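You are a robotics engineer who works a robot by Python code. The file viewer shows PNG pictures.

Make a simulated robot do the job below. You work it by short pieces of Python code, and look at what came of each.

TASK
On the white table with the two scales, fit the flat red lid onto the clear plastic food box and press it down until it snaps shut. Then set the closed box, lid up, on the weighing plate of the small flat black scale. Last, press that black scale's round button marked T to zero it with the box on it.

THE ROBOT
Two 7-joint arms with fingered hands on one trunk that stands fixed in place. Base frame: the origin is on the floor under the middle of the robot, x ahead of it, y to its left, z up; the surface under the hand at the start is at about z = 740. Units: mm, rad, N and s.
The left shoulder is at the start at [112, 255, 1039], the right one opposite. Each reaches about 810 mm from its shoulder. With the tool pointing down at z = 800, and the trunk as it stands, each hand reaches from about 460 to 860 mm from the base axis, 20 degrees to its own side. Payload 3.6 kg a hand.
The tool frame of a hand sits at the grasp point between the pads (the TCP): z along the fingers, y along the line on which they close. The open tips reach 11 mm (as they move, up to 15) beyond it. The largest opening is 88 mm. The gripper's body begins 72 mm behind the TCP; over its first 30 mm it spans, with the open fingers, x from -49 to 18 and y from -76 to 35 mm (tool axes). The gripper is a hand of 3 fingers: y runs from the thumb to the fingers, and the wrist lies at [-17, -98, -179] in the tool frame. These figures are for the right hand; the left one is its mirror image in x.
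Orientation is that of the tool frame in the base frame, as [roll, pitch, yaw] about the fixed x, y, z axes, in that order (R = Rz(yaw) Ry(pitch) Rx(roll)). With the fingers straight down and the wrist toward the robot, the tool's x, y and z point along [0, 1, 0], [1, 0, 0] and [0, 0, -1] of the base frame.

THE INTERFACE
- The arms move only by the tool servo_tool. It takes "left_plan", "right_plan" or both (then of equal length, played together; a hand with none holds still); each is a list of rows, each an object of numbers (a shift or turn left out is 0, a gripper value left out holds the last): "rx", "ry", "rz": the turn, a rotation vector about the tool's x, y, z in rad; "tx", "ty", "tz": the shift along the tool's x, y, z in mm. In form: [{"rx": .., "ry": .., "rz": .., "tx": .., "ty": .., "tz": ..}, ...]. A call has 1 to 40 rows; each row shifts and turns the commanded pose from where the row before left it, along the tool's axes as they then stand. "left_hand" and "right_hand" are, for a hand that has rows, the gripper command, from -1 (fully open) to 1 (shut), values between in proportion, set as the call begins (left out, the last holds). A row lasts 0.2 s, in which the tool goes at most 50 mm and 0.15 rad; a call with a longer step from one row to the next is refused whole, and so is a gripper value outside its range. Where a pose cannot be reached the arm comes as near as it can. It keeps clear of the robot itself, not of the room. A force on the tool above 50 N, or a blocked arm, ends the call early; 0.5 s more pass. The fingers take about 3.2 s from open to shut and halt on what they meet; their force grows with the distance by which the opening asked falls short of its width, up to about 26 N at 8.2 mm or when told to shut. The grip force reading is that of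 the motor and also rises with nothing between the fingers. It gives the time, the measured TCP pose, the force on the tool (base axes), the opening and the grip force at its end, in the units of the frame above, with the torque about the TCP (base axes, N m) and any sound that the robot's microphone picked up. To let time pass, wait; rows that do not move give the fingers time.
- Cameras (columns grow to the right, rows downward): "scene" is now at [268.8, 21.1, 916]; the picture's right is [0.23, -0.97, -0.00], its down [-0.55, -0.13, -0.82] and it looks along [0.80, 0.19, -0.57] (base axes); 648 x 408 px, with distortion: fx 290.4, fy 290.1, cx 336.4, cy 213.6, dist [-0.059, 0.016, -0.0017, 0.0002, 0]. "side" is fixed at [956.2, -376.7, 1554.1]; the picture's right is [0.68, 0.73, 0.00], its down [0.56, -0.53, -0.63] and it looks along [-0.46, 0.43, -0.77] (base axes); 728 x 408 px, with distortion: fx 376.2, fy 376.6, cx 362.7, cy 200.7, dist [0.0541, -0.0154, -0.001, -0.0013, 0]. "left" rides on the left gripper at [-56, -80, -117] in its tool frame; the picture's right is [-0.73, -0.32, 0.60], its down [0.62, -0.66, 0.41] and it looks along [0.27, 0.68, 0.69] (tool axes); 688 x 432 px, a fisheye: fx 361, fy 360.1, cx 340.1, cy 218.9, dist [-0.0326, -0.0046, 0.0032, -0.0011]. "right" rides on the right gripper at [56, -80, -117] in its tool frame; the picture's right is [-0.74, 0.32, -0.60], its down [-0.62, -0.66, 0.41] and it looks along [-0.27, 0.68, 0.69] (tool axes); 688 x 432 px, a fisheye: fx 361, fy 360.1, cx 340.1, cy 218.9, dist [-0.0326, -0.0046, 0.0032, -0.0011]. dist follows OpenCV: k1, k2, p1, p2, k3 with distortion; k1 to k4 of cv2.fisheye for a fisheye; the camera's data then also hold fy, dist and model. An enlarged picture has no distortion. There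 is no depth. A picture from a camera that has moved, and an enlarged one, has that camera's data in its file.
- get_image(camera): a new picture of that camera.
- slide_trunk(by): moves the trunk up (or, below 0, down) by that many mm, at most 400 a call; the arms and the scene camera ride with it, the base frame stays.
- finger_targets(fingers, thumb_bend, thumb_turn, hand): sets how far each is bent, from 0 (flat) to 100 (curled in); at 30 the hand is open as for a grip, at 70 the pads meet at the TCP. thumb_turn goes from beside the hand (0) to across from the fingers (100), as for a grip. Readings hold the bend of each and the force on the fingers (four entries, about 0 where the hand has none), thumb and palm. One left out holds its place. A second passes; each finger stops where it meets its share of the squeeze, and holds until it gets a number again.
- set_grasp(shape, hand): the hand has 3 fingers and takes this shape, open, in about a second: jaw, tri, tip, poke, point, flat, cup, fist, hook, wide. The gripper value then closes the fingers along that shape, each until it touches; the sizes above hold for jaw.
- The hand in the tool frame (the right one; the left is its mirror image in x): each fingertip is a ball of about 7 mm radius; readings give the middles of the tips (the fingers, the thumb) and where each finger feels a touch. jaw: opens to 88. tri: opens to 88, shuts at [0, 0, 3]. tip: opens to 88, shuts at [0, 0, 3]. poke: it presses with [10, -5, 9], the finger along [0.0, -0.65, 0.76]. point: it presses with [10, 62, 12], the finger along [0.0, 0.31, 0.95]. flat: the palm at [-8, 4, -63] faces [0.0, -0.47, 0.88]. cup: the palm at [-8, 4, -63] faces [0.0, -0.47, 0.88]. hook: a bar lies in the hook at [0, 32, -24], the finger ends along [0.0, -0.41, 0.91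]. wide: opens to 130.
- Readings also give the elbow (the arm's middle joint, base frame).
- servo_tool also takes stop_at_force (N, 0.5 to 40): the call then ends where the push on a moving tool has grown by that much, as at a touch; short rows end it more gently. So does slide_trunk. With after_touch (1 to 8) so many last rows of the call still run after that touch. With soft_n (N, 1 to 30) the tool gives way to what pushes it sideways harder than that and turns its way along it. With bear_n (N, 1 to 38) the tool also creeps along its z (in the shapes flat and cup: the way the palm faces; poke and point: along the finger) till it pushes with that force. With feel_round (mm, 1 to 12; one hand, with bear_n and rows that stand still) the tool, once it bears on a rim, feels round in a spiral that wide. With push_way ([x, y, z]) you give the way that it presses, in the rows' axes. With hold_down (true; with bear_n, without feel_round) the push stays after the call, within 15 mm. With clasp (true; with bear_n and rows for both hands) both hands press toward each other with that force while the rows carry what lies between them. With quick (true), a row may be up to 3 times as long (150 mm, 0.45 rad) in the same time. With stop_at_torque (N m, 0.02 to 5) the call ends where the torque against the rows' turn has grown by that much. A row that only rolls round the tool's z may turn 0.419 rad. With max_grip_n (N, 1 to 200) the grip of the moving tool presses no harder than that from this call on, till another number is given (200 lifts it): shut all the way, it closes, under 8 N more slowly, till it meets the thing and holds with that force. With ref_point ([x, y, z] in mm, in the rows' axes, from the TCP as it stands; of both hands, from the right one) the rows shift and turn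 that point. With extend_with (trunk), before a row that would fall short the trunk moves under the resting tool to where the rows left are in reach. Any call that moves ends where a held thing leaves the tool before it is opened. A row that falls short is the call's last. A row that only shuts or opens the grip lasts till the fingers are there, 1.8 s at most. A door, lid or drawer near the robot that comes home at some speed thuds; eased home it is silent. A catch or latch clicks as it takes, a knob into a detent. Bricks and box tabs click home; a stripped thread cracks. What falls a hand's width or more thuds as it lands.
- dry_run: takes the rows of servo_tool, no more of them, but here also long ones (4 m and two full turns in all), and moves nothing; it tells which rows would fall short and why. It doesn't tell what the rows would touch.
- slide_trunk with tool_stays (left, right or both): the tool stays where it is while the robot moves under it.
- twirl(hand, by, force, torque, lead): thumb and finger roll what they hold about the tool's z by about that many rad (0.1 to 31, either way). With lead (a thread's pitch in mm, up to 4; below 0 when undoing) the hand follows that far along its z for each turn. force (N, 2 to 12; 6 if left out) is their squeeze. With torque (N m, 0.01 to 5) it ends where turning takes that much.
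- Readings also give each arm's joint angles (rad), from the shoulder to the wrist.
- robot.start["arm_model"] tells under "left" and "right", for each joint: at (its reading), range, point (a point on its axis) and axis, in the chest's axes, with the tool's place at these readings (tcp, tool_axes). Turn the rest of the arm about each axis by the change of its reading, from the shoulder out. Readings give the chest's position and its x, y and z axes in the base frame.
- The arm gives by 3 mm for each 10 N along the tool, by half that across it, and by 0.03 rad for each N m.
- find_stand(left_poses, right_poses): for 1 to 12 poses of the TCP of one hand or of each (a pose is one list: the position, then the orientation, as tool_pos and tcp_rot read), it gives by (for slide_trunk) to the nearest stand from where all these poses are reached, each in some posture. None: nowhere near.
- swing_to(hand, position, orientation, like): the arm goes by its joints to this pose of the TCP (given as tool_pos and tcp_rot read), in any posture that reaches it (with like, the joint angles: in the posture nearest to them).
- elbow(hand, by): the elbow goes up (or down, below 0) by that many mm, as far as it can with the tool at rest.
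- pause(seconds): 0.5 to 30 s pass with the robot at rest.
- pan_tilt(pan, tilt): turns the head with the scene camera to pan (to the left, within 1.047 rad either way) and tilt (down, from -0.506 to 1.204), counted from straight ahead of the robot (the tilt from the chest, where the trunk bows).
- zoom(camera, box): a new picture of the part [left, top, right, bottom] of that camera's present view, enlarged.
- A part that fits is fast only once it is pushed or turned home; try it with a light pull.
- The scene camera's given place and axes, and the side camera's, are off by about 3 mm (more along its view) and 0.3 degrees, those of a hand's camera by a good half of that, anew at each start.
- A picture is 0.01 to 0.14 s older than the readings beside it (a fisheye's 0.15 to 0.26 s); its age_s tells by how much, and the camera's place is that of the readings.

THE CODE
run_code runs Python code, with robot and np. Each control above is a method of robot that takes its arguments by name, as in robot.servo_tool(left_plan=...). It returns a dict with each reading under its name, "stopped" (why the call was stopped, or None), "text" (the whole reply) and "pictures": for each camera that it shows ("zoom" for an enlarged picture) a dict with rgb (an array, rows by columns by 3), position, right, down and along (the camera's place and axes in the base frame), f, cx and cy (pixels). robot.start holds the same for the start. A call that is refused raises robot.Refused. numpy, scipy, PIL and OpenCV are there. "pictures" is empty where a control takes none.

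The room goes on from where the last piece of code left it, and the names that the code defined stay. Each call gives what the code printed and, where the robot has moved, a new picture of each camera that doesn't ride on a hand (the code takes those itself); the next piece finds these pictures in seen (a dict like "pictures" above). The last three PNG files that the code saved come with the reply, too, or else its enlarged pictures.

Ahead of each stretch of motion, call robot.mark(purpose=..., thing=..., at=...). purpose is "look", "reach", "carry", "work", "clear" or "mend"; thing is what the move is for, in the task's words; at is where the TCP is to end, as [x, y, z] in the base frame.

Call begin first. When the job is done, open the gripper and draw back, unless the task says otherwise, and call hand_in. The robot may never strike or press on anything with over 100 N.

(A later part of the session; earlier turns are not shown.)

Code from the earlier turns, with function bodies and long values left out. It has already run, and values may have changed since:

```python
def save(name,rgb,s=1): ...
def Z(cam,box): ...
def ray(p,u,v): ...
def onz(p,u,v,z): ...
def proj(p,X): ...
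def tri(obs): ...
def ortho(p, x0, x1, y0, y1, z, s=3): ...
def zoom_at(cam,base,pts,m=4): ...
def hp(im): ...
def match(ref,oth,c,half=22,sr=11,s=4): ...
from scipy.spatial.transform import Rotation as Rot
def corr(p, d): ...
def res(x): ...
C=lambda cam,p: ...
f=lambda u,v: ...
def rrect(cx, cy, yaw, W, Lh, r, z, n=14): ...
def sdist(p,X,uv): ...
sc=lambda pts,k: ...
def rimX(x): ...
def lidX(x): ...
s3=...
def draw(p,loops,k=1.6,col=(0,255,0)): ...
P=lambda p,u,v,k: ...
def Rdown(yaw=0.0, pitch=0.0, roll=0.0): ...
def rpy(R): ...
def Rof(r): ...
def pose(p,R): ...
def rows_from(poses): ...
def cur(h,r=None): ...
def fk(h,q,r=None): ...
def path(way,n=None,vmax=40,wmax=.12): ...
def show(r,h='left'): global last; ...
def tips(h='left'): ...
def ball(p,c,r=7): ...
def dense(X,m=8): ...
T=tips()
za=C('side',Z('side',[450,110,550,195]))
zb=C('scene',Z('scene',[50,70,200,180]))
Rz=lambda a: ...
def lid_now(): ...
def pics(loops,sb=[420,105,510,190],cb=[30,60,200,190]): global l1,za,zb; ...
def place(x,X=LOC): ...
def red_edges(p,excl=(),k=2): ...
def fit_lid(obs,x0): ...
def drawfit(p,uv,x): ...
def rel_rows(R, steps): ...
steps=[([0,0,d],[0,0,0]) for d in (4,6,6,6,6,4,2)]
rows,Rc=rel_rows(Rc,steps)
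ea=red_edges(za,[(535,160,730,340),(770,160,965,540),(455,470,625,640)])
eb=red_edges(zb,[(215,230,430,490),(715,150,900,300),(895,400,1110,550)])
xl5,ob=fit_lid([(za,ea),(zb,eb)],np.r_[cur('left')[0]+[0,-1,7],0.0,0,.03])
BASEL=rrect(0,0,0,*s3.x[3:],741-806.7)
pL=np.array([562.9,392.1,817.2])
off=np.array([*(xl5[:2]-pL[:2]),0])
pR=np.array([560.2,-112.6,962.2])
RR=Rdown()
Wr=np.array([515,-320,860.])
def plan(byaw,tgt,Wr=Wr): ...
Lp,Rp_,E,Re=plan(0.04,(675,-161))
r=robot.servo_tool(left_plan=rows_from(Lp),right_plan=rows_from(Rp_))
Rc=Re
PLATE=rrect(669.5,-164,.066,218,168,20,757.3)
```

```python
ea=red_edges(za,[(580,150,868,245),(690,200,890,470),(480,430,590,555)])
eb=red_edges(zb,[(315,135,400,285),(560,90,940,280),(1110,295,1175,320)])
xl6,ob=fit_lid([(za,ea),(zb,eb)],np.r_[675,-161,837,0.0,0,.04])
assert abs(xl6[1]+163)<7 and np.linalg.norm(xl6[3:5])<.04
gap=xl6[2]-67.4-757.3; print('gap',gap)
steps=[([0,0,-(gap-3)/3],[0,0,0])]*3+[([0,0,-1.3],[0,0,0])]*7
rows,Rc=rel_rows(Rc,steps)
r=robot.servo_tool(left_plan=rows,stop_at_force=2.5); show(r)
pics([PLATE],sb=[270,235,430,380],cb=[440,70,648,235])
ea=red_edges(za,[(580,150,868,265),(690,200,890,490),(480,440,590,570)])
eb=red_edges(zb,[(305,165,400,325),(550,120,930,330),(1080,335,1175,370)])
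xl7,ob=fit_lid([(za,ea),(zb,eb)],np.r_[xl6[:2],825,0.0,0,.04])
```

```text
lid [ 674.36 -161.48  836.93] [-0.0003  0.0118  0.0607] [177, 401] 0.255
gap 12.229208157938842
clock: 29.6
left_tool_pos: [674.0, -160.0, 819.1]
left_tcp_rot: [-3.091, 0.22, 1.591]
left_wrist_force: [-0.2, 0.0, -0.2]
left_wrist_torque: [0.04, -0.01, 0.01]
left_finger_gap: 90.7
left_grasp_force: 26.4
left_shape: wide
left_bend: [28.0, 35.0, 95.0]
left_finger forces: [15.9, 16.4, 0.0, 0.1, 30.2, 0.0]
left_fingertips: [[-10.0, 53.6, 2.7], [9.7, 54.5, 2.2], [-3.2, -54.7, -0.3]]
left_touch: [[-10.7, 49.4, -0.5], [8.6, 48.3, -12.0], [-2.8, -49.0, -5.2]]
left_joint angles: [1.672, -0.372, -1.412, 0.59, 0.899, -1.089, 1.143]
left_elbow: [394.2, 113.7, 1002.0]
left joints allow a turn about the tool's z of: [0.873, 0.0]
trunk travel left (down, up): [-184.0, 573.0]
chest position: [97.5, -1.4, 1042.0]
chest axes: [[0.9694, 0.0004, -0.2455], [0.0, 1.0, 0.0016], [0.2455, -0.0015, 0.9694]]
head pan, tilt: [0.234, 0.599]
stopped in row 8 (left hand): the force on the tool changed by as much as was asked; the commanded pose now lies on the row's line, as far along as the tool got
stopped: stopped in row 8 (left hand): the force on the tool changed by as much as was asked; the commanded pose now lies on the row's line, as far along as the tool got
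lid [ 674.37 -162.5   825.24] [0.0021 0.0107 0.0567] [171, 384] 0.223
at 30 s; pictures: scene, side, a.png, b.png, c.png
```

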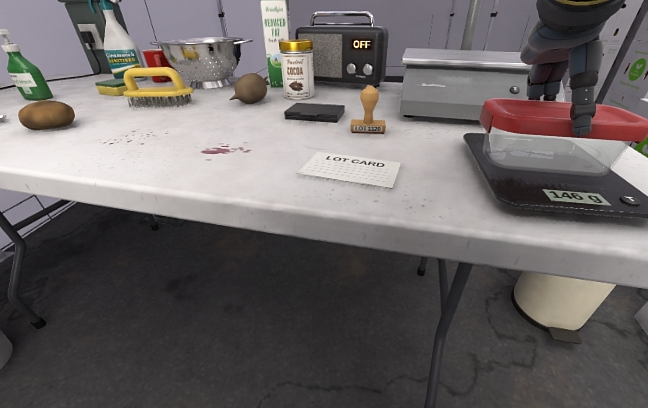

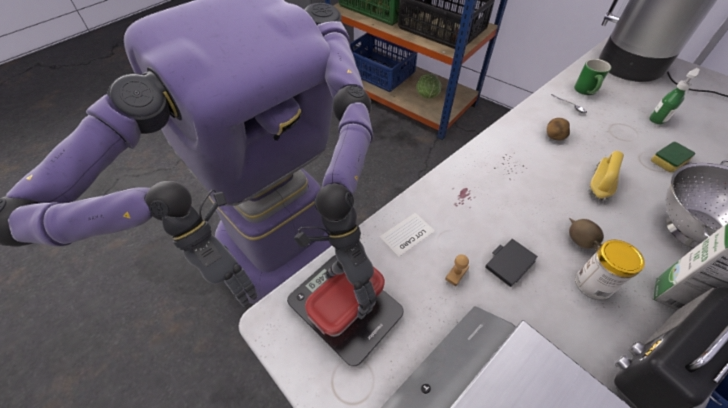

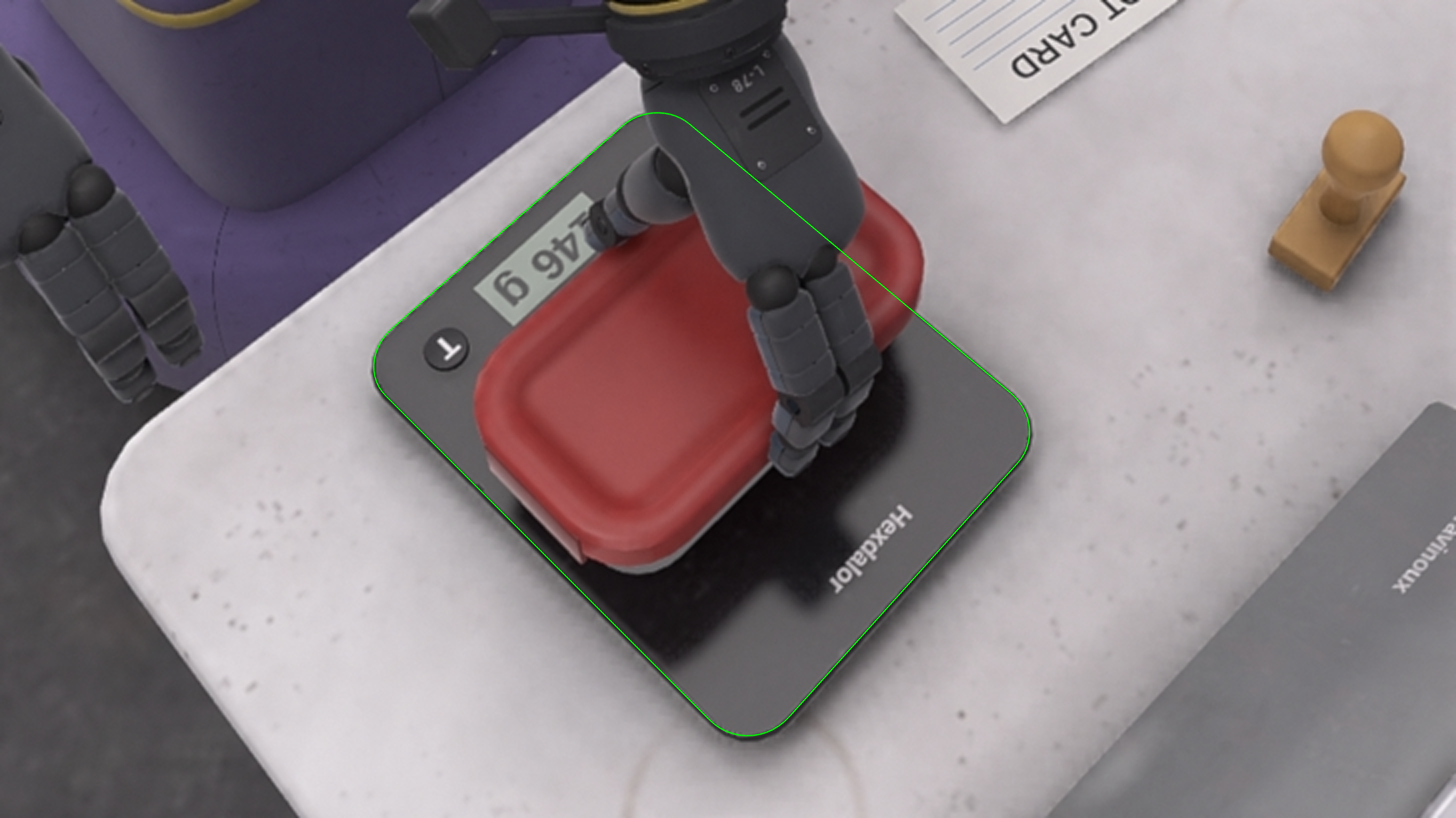

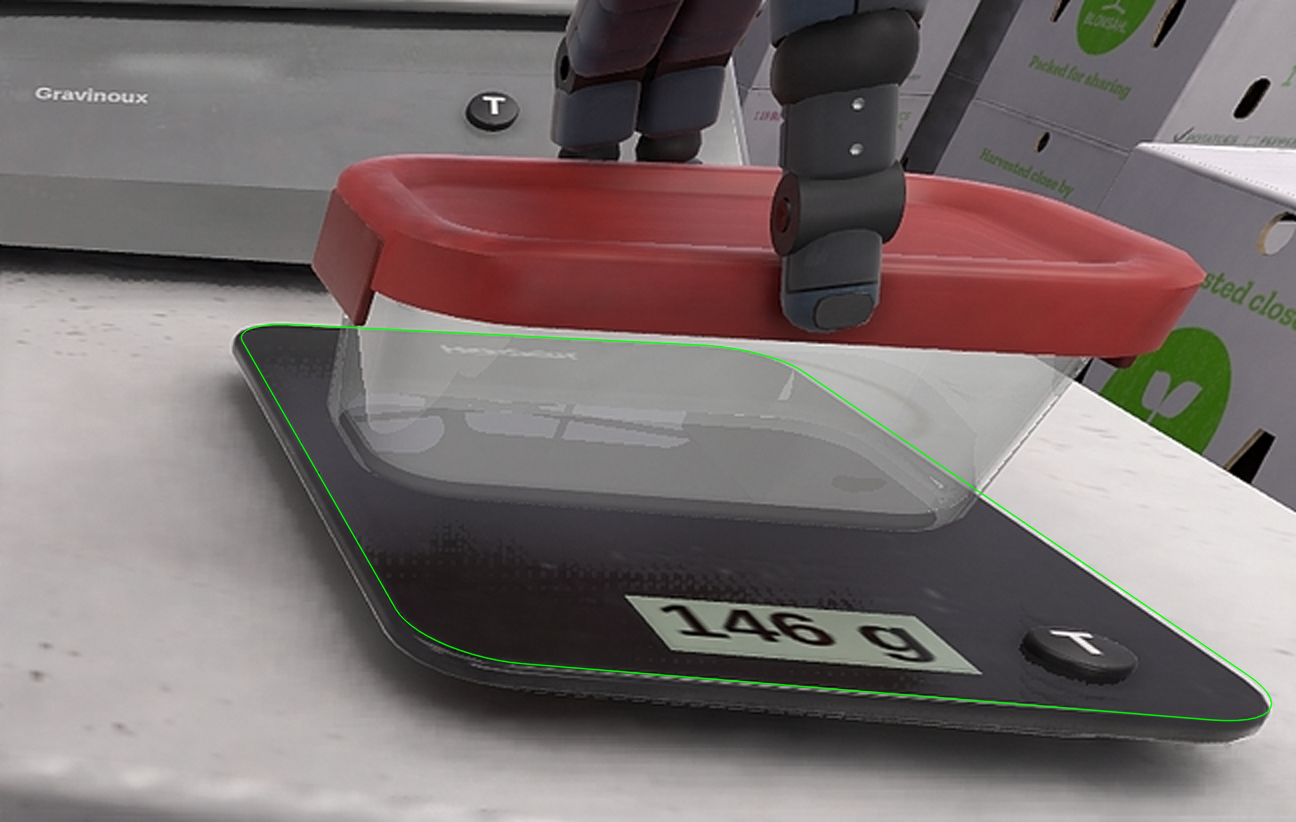

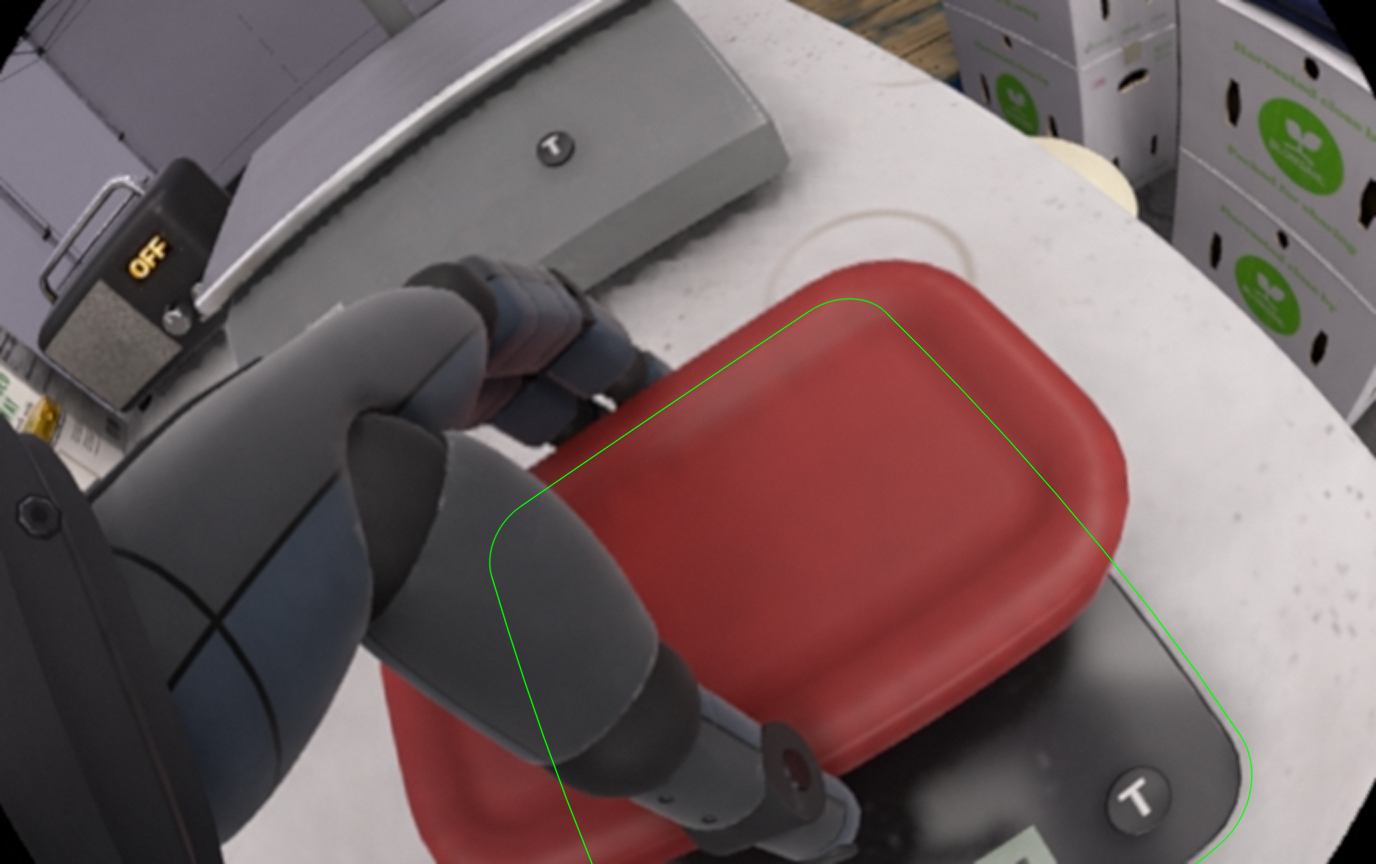

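```python
pL=cur('left')[0]; Wl=np.array([560,170,930.])
robot.mark(purpose='clear',thing='closed food box',at=[float(v) for v in Wl])
ps=path([(pL,Rc),(pL+[-2,12,38],Rc),(pL+[-25,85,82],Rc),(Wl,Rdown(0,0,-0.1))],vmax=45)
print(robot.dry_run(left_plan=rows_from(ps))['text'])
r=robot.servo_tool(left_plan=[{'tx':0}],left_hand=-0.87); show(r)
assert r['left_finger_gap']>110 and max(r['left_finger forces'])<1
r=robot.servo_tool(left_plan=rows_from(ps)); show(r)
pics([PLATE],sb=[270,235,430,380],cb=[440,70,648,235])
ea=red_edges(za,[(480,440,590,570)])
eb=red_edges(zb,[(305,165,400,325),(1080,335,1175,370)])
xl8,ob=fit_lid([(za,ea),(zb,eb)],xl7)
```

```text
every row is in reach
left fingertips at the last pose, as now bent (base frame): [[615.0, 161.0, 927.0], [615.0, 181.0, 925.0], [506.0, 168.0, 929.0]]
clock: 30.9
left_tool_pos: [673.9, -160.0, 819.2]
left_tcp_rot: [-3.089, 0.219, 1.593]
left_wrist_force: [0.3, -0.7, -0.1]
left_mean force: [-0.08, -0.14, -0.02]
left_wrist_torque: [-0.01, 0.01, -0.04]
left_finger_gap: 121.5
left_grasp_force: 0.1
left_shape: wide
left_bend: [18.0, 0.0, 100.0]
left_finger forces: [0.0, 0.1, 0.0, 0.0, 0.0, 0.0]
left_fingertips: [[-9.6, 68.2, -6.7], [10.2, 67.8, -6.7], [0.1, -68.8, -9.8]]
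left_joint angles: [1.672, -0.372, -1.412, 0.588, 0.901, -1.089, 1.141]
left_elbow: [391.2, 112.1, 1003.5]
left joints allow a turn about the tool's z of: [0.873, 0.0]
trunk travel left (down, up): [-184.0, 573.0]
chest position: [97.6, -1.5, 1042.0]
chest axes: [[0.9694, 0.0004, -0.2455], [0.0, 1.0, 0.0016], [0.2455, -0.0015, 0.9694]]
head pan, tilt: [0.234, 0.599]
stopped: None
clock: 35.4
left_tool_pos: [562.8, 172.0, 929.5]
left_tcp_rot: [-3.138, 0.101, 1.567]
left_wrist_force: [0.1, 0.1, -0.4]
left_wrist_torque: [-0.01, 0.0, -0.02]
left_finger_gap: 121.5
left_grasp_force: 0.0
left_shape: wide
left_bend: [18.0, 0.0, 100.0]
left_finger forces: [0.0, 0.0, 0.0, 0.0, 0.0, 0.0]
left_fingertips: [[-9.6, 68.2, -6.7], [10.2, 67.8, -6.7], [0.1, -68.8, -9.8]]
left_joint angles: [1.864, 0.833, -1.391, 2.063, 1.124, -1.44, 1.264]
left_elbow: [341.9, 466.7, 1058.5]
left joints allow a turn about the tool's z of: [3.665, -2.443]
trunk travel left (down, up): [-184.0, 573.0]
chest position: [97.1, -0.1, 1041.8]
chest axes: [[0.9694, 0.0001, -0.2456], [0.0, 1.0, 0.0004], [0.2456, -0.0003, 0.9694]]
head pan, tilt: [0.234, 0.599]
stopped: None
lid [ 674.55 -162.45  825.18] [0.0012 0.0052 0.0495] [319, 518] 0.174
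at 35 s; pictures: scene, side, a.png, b.png, c.png
```

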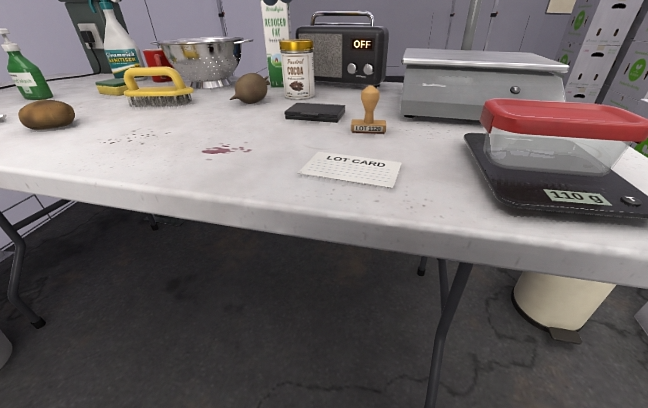

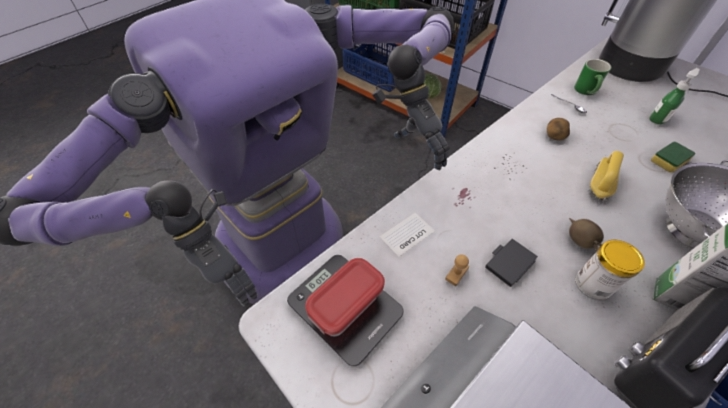

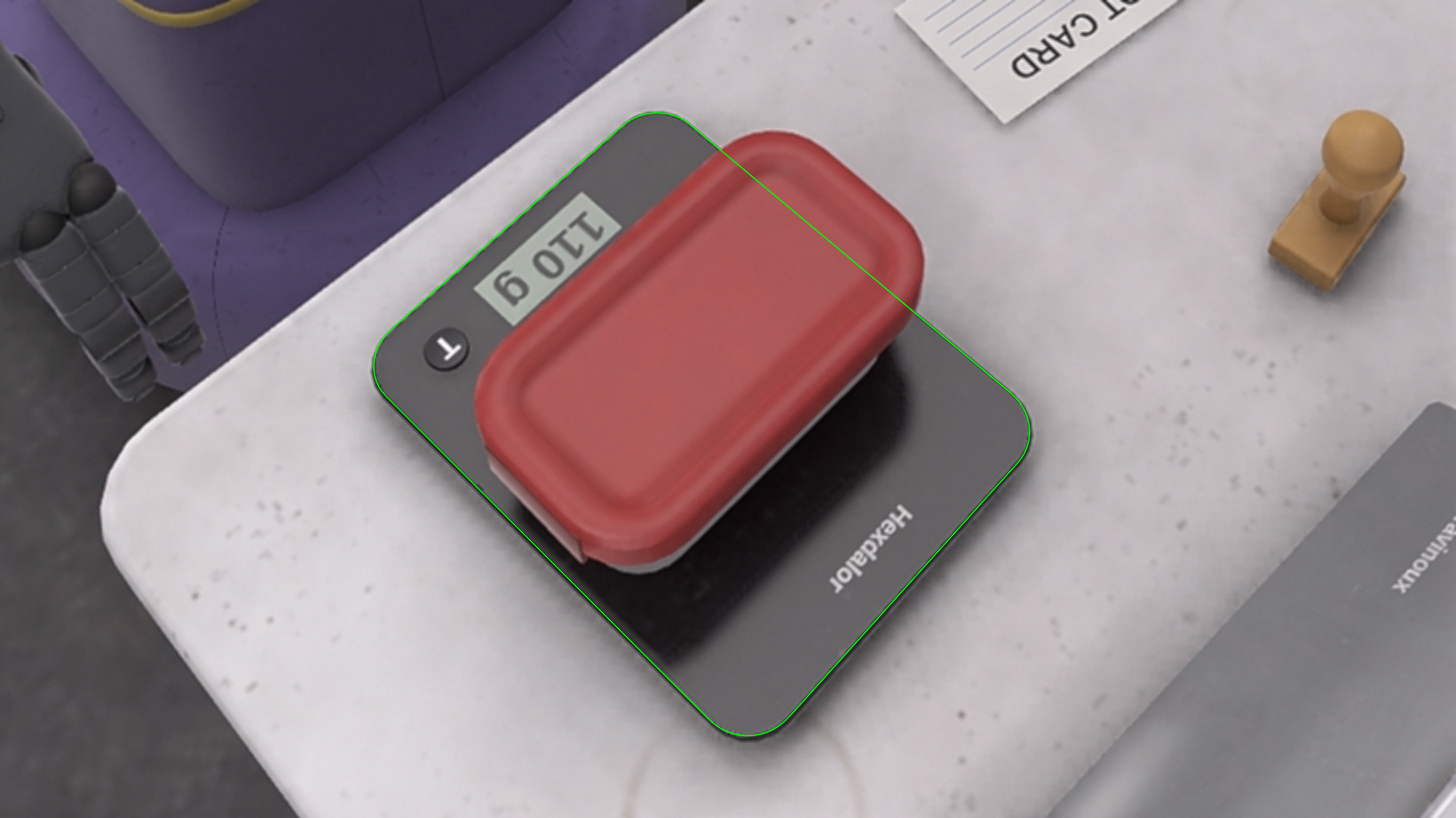

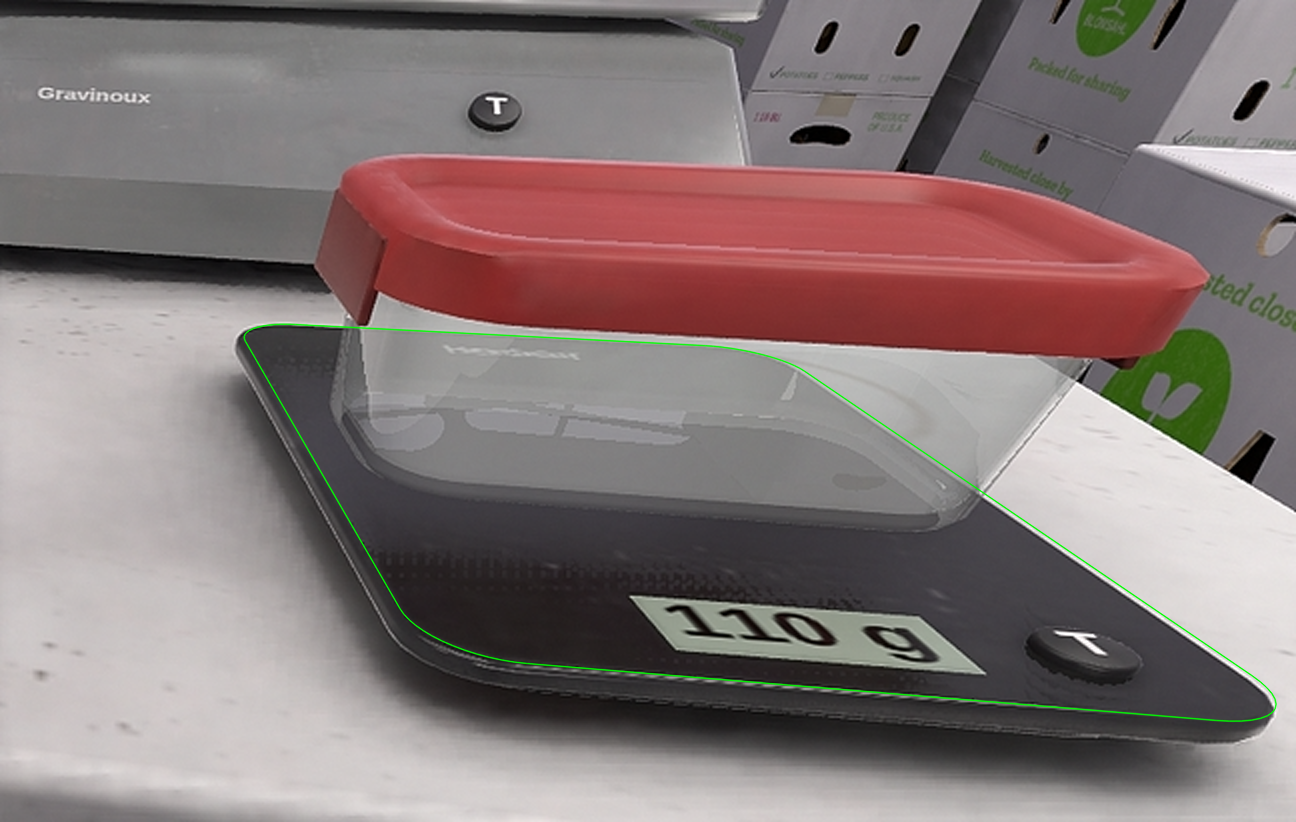

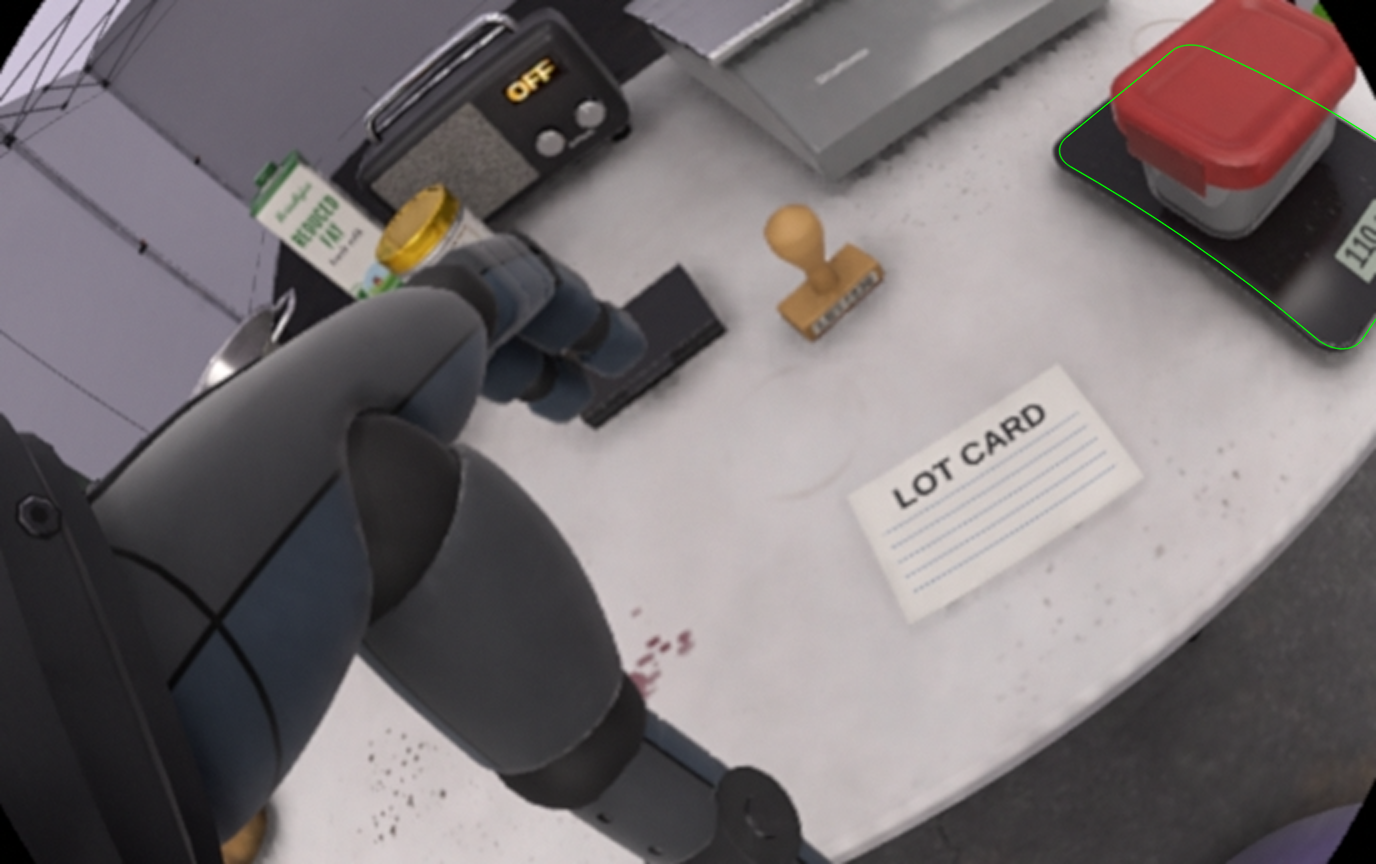

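```python
BTN=np.array([587.5,-224.1,760.])
robot.mark(purpose='reach',thing="black scale's T button",at=[527.,-234.,785.])
r=robot.set_grasp(shape='point',hand='right'); show(r,'right')
ft=np.array(r['right_fingertips']); tip=ft[np.argmax(ft[:,2])]
pR=cur('right')[0]
Hb=BTN+[0,0,7+12]-RR@tip
print(tip,Hb)
assert np.linalg.norm(Hb-[527,-234,785])<8
ps=path([(pR,RR),(Hb+[-2,-14,26],RR),(Hb,RR)],vmax=28)
r=robot.servo_tool(right_plan=rows_from(ps)); show(r,'right')
T=tips('right'); print(T)
print(robot.dry_run(right_plan=[{'tx':0}])['text'])
a_=np.linspace(0,2*np.pi,30); BC=BTN+8.5*np.stack([np.cos(a_),np.sin(a_),0*a_],1)
def rpics():
    global za,zb,r1
    za=C('side',Z('side',[255,245,350,325])); zb=C('scene',Z('scene',[535,140,648,225])); r1=C('right',robot.get_image(camera='right')['pictures']['right'])
    T=tips('right')
    for n,p_ in (('a',za),('b',zb),('c',r1)): save(n+'.png',draw(p_,[BC,ball(p_,T[0])],2))
rpics()
```

```text
clock: 37.0
right_tool_pos: [515.8, -318.3, 859.6]
right_tcp_rot: [-3.14, 0.001, 1.57]
right_wrist_force: [1.0, 0.4, -0.6]
right_wrist_torque: [0.06, 0.01, 0.01]
right_finger_gap: 82.9
right_grasp_force: 0.0
right_shape: point
right_bend: [59.0, 95.0, 57.0]
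right_finger forces: [0.0, 0.0, 0.1, 0.1, 0.0, 0.0]
right_fingertips: [[9.9, 17.2, 6.8], [-10.5, 17.2, 7.4], [19.9, 24.9, -20.6]]
right_joint angles: [1.244, 1.258, -0.913, 2.253, 0.99, -1.368, 0.935]
right_elbow: [222.0, -542.6, 989.6]
trunk travel left (down, up): [-184.0, 573.0]
chest position: [97.1, -0.1, 1041.8]
chest axes: [[0.9694, 0.0001, -0.2456], [0.0, 1.0, 0.0004], [0.2456, -0.0003, 0.9694]]
head pan, tilt: [0.234, 0.599]
stopped: None
[-10.5  17.2   7.4] [ 570.3 -213.6  786.4]
Traceback (most recent call last):
  File "code30", line 9, in <module>
    assert np.linalg.norm(Hb-[527,-234,785])<8
           ^^^^^^^^^^^^^^^^^^^^^^^^^^^^^^^^^^^
AssertionError
at 37 s; pictures: scene, side
```

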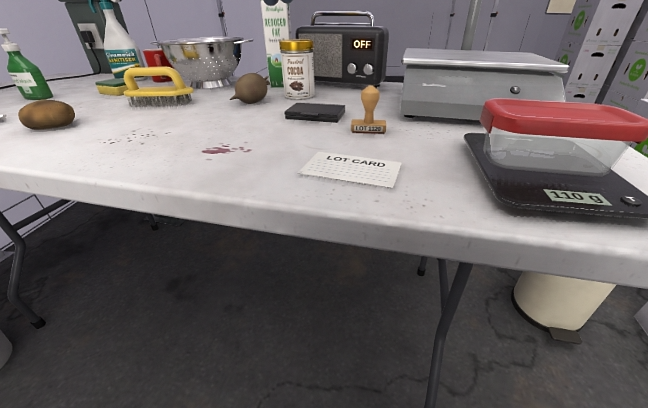

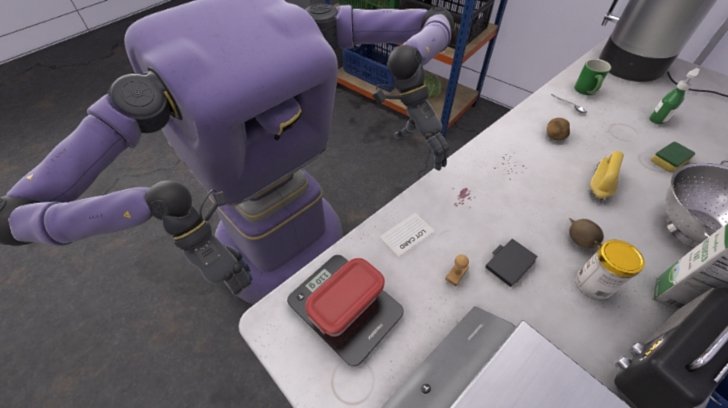

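```python
T=tips('right'); print(T)
print(robot.dry_run(right_plan=[{'tx':0}])['text'])
za=C('side',Z('side',[170,205,290,320])); r1=C('right',robot.get_image(camera='right')['pictures']['right'])
save('a.png',draw(za,[ball(za,t) for t in T],2)); save('b.png',draw(r1,[ball(r1,t) for t in T],2))
```

```text
[[ 532.99702089 -308.42052365  852.76271841]
 [ 532.97981976 -328.82110622  852.18311947]
 [ 540.74863243 -298.39931059  880.14040654]]
every row is in reach
right fingertips at the last pose, as now bent (base frame): [[532.0, -309.0, 853.0], [532.0, -329.0, 853.0], [540.0, -299.0, 880.0]]
at 37 s; pictures: scene, side, a.png, b.png
```

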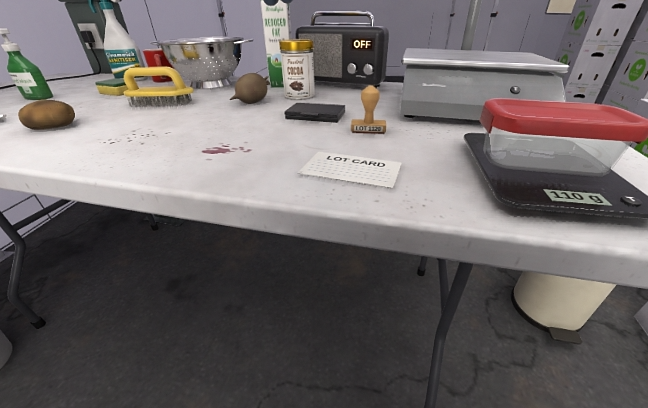

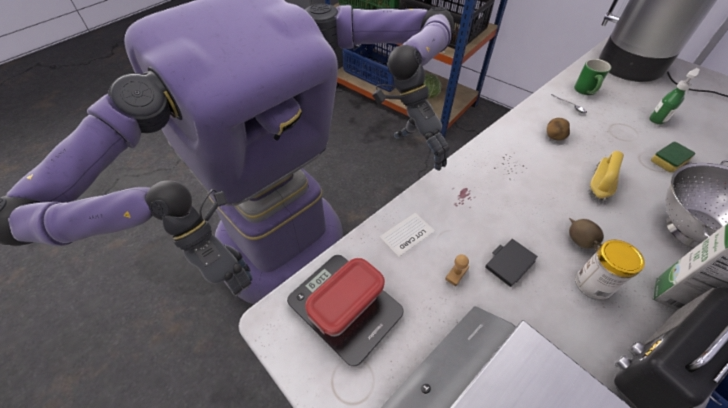

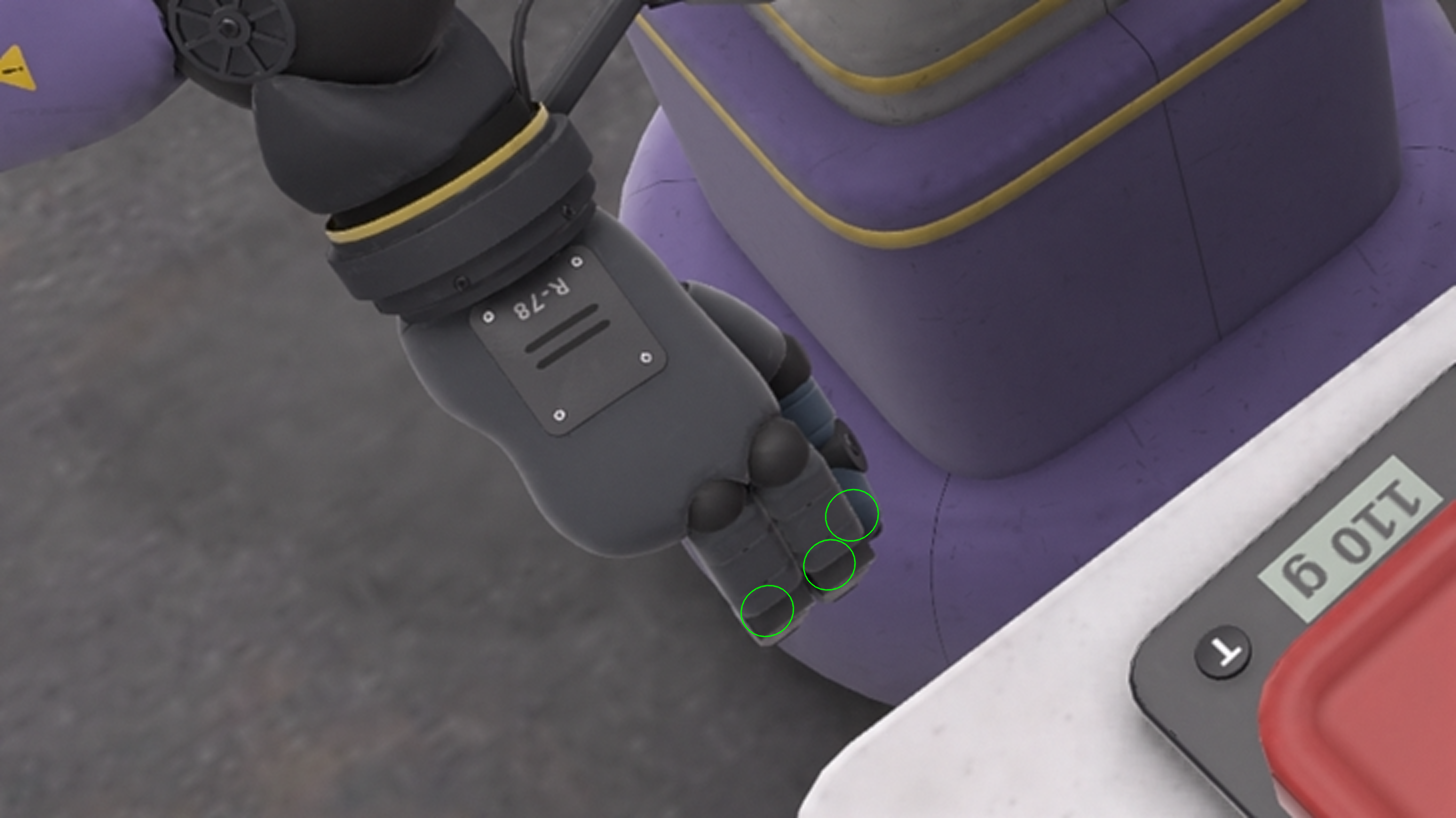

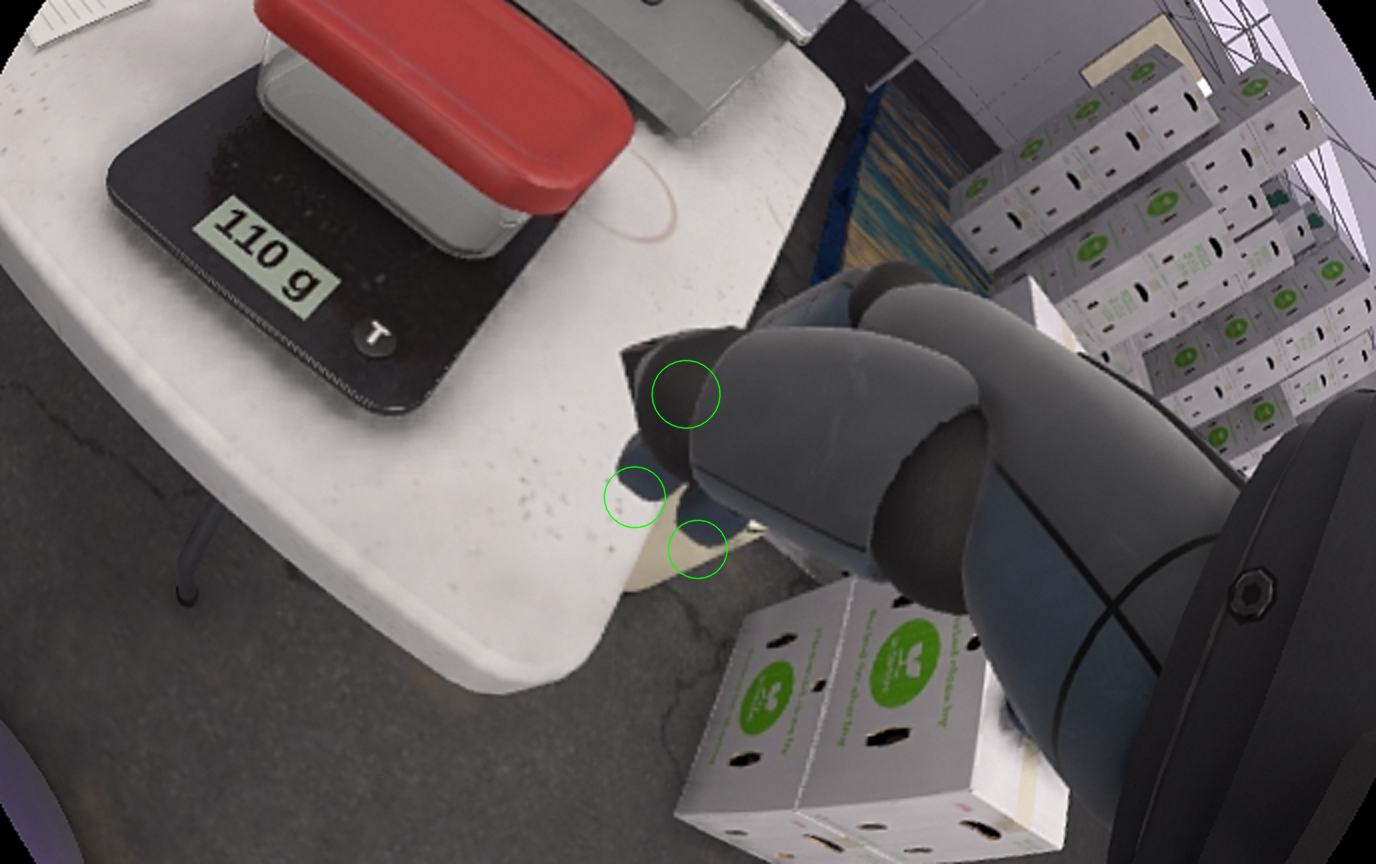

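```python
Rk=Rot.from_rotvec([0.3,0,0]).as_matrix()@Rot.from_rotvec([0,-0.3,0]).as_matrix()@RR
tip=ft[1]
Hb=BTN+[0,0,7+14]-Rk@tip
print(Hb,(ft@Rk.T+Hb).round(1))
ps=path([(np.array([515,-319.5,860.]),RR),(Hb+[-8,-16,26],Rk),(Hb,Rk)],vmax=28,wmax=.11)
d=robot.dry_run(right_plan=rows_from(ps+[(Hb+[0,0,-20],Rk)]))['text']; print(d)
assert d.startswith('every')
robot.mark(purpose='reach',thing="black scale's T button",at=[float(v) for v in Hb])
r=robot.servo_tool(right_plan=rows_from(ps)); show(r,'right')
T=tips('right'); print(T)
def rpics():
    global za,zb,r1
    za=C('side',Z('side',[255,245,350,325])); zb=C('scene',Z('scene',[535,140,648,225])); r1=C('right',Z('right',[230,170,420,330]))
    T=tips('right')
    for n,p_ in (('a',za),('b',zb),('c',r1)): save(n+'.png',draw(p_,[BC,ball(p_,T[0]),ball(p_,T[1])],2 if n!='c' else 1.5))
a_=np.linspace(0,2*np.pi,30); BC=BTN+8.5*np.stack([np.cos(a_),np.sin(a_),0*a_],1)
rpics()
```

```text
[ 568.88136286 -214.6560303   786.00077867] [[ 587.3 -204.8  787.6]
 [ 587.5 -224.1  781. ]
 [ 586.6 -203.6  817.7]]
every row is in reach
right fingertips at the last pose, as now bent (base frame): [[587.0, -204.0, 767.0], [587.0, -223.0, 761.0], [587.0, -202.0, 797.0]]
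clock: 40.0
right_tool_pos: [567.4, -212.7, 785.4]
right_tcp_rot: [2.845, -0.301, 1.567]
right_wrist_force: [0.4, -0.2, 0.3]
right_wrist_torque: [0.0, 0.01, 0.0]
right_finger_gap: 82.9
right_grasp_force: 0.1
right_shape: point
right_bend: [68.0, 99.0, 60.0]
right_finger forces: [0.1, 0.0, 0.0, 0.1, 0.1, 0.0]
right_fingertips: [[10.0, 7.4, 5.2], [-10.1, 8.4, 4.9], [20.7, 17.7, -21.3]]
right_joint angles: [0.932, 0.995, -0.963, 2.189, 0.332, -1.04, 1.365]
right_elbow: [245.1, -502.4, 901.0]
right joints allow a turn about the tool's z of: [1.92, -0.698]
trunk travel left (down, up): [-184.0, 573.0]
chest position: [97.2, 0.1, 1041.8]
chest axes: [[0.9694, 0.0001, -0.2457], [0.0, 1.0, 0.0002], [0.2457, -0.0002, 0.9694]]
head pan, tilt: [0.234, 0.599]
stopped: None
[[ 576.03602702 -202.34914798  785.68089123]
 [ 576.83115247 -221.72032808  780.27486153]
 [ 578.14819594 -200.54426599  815.93169525]]
at 40 s; pictures: scene, side, a.png, b.png, c.png
```

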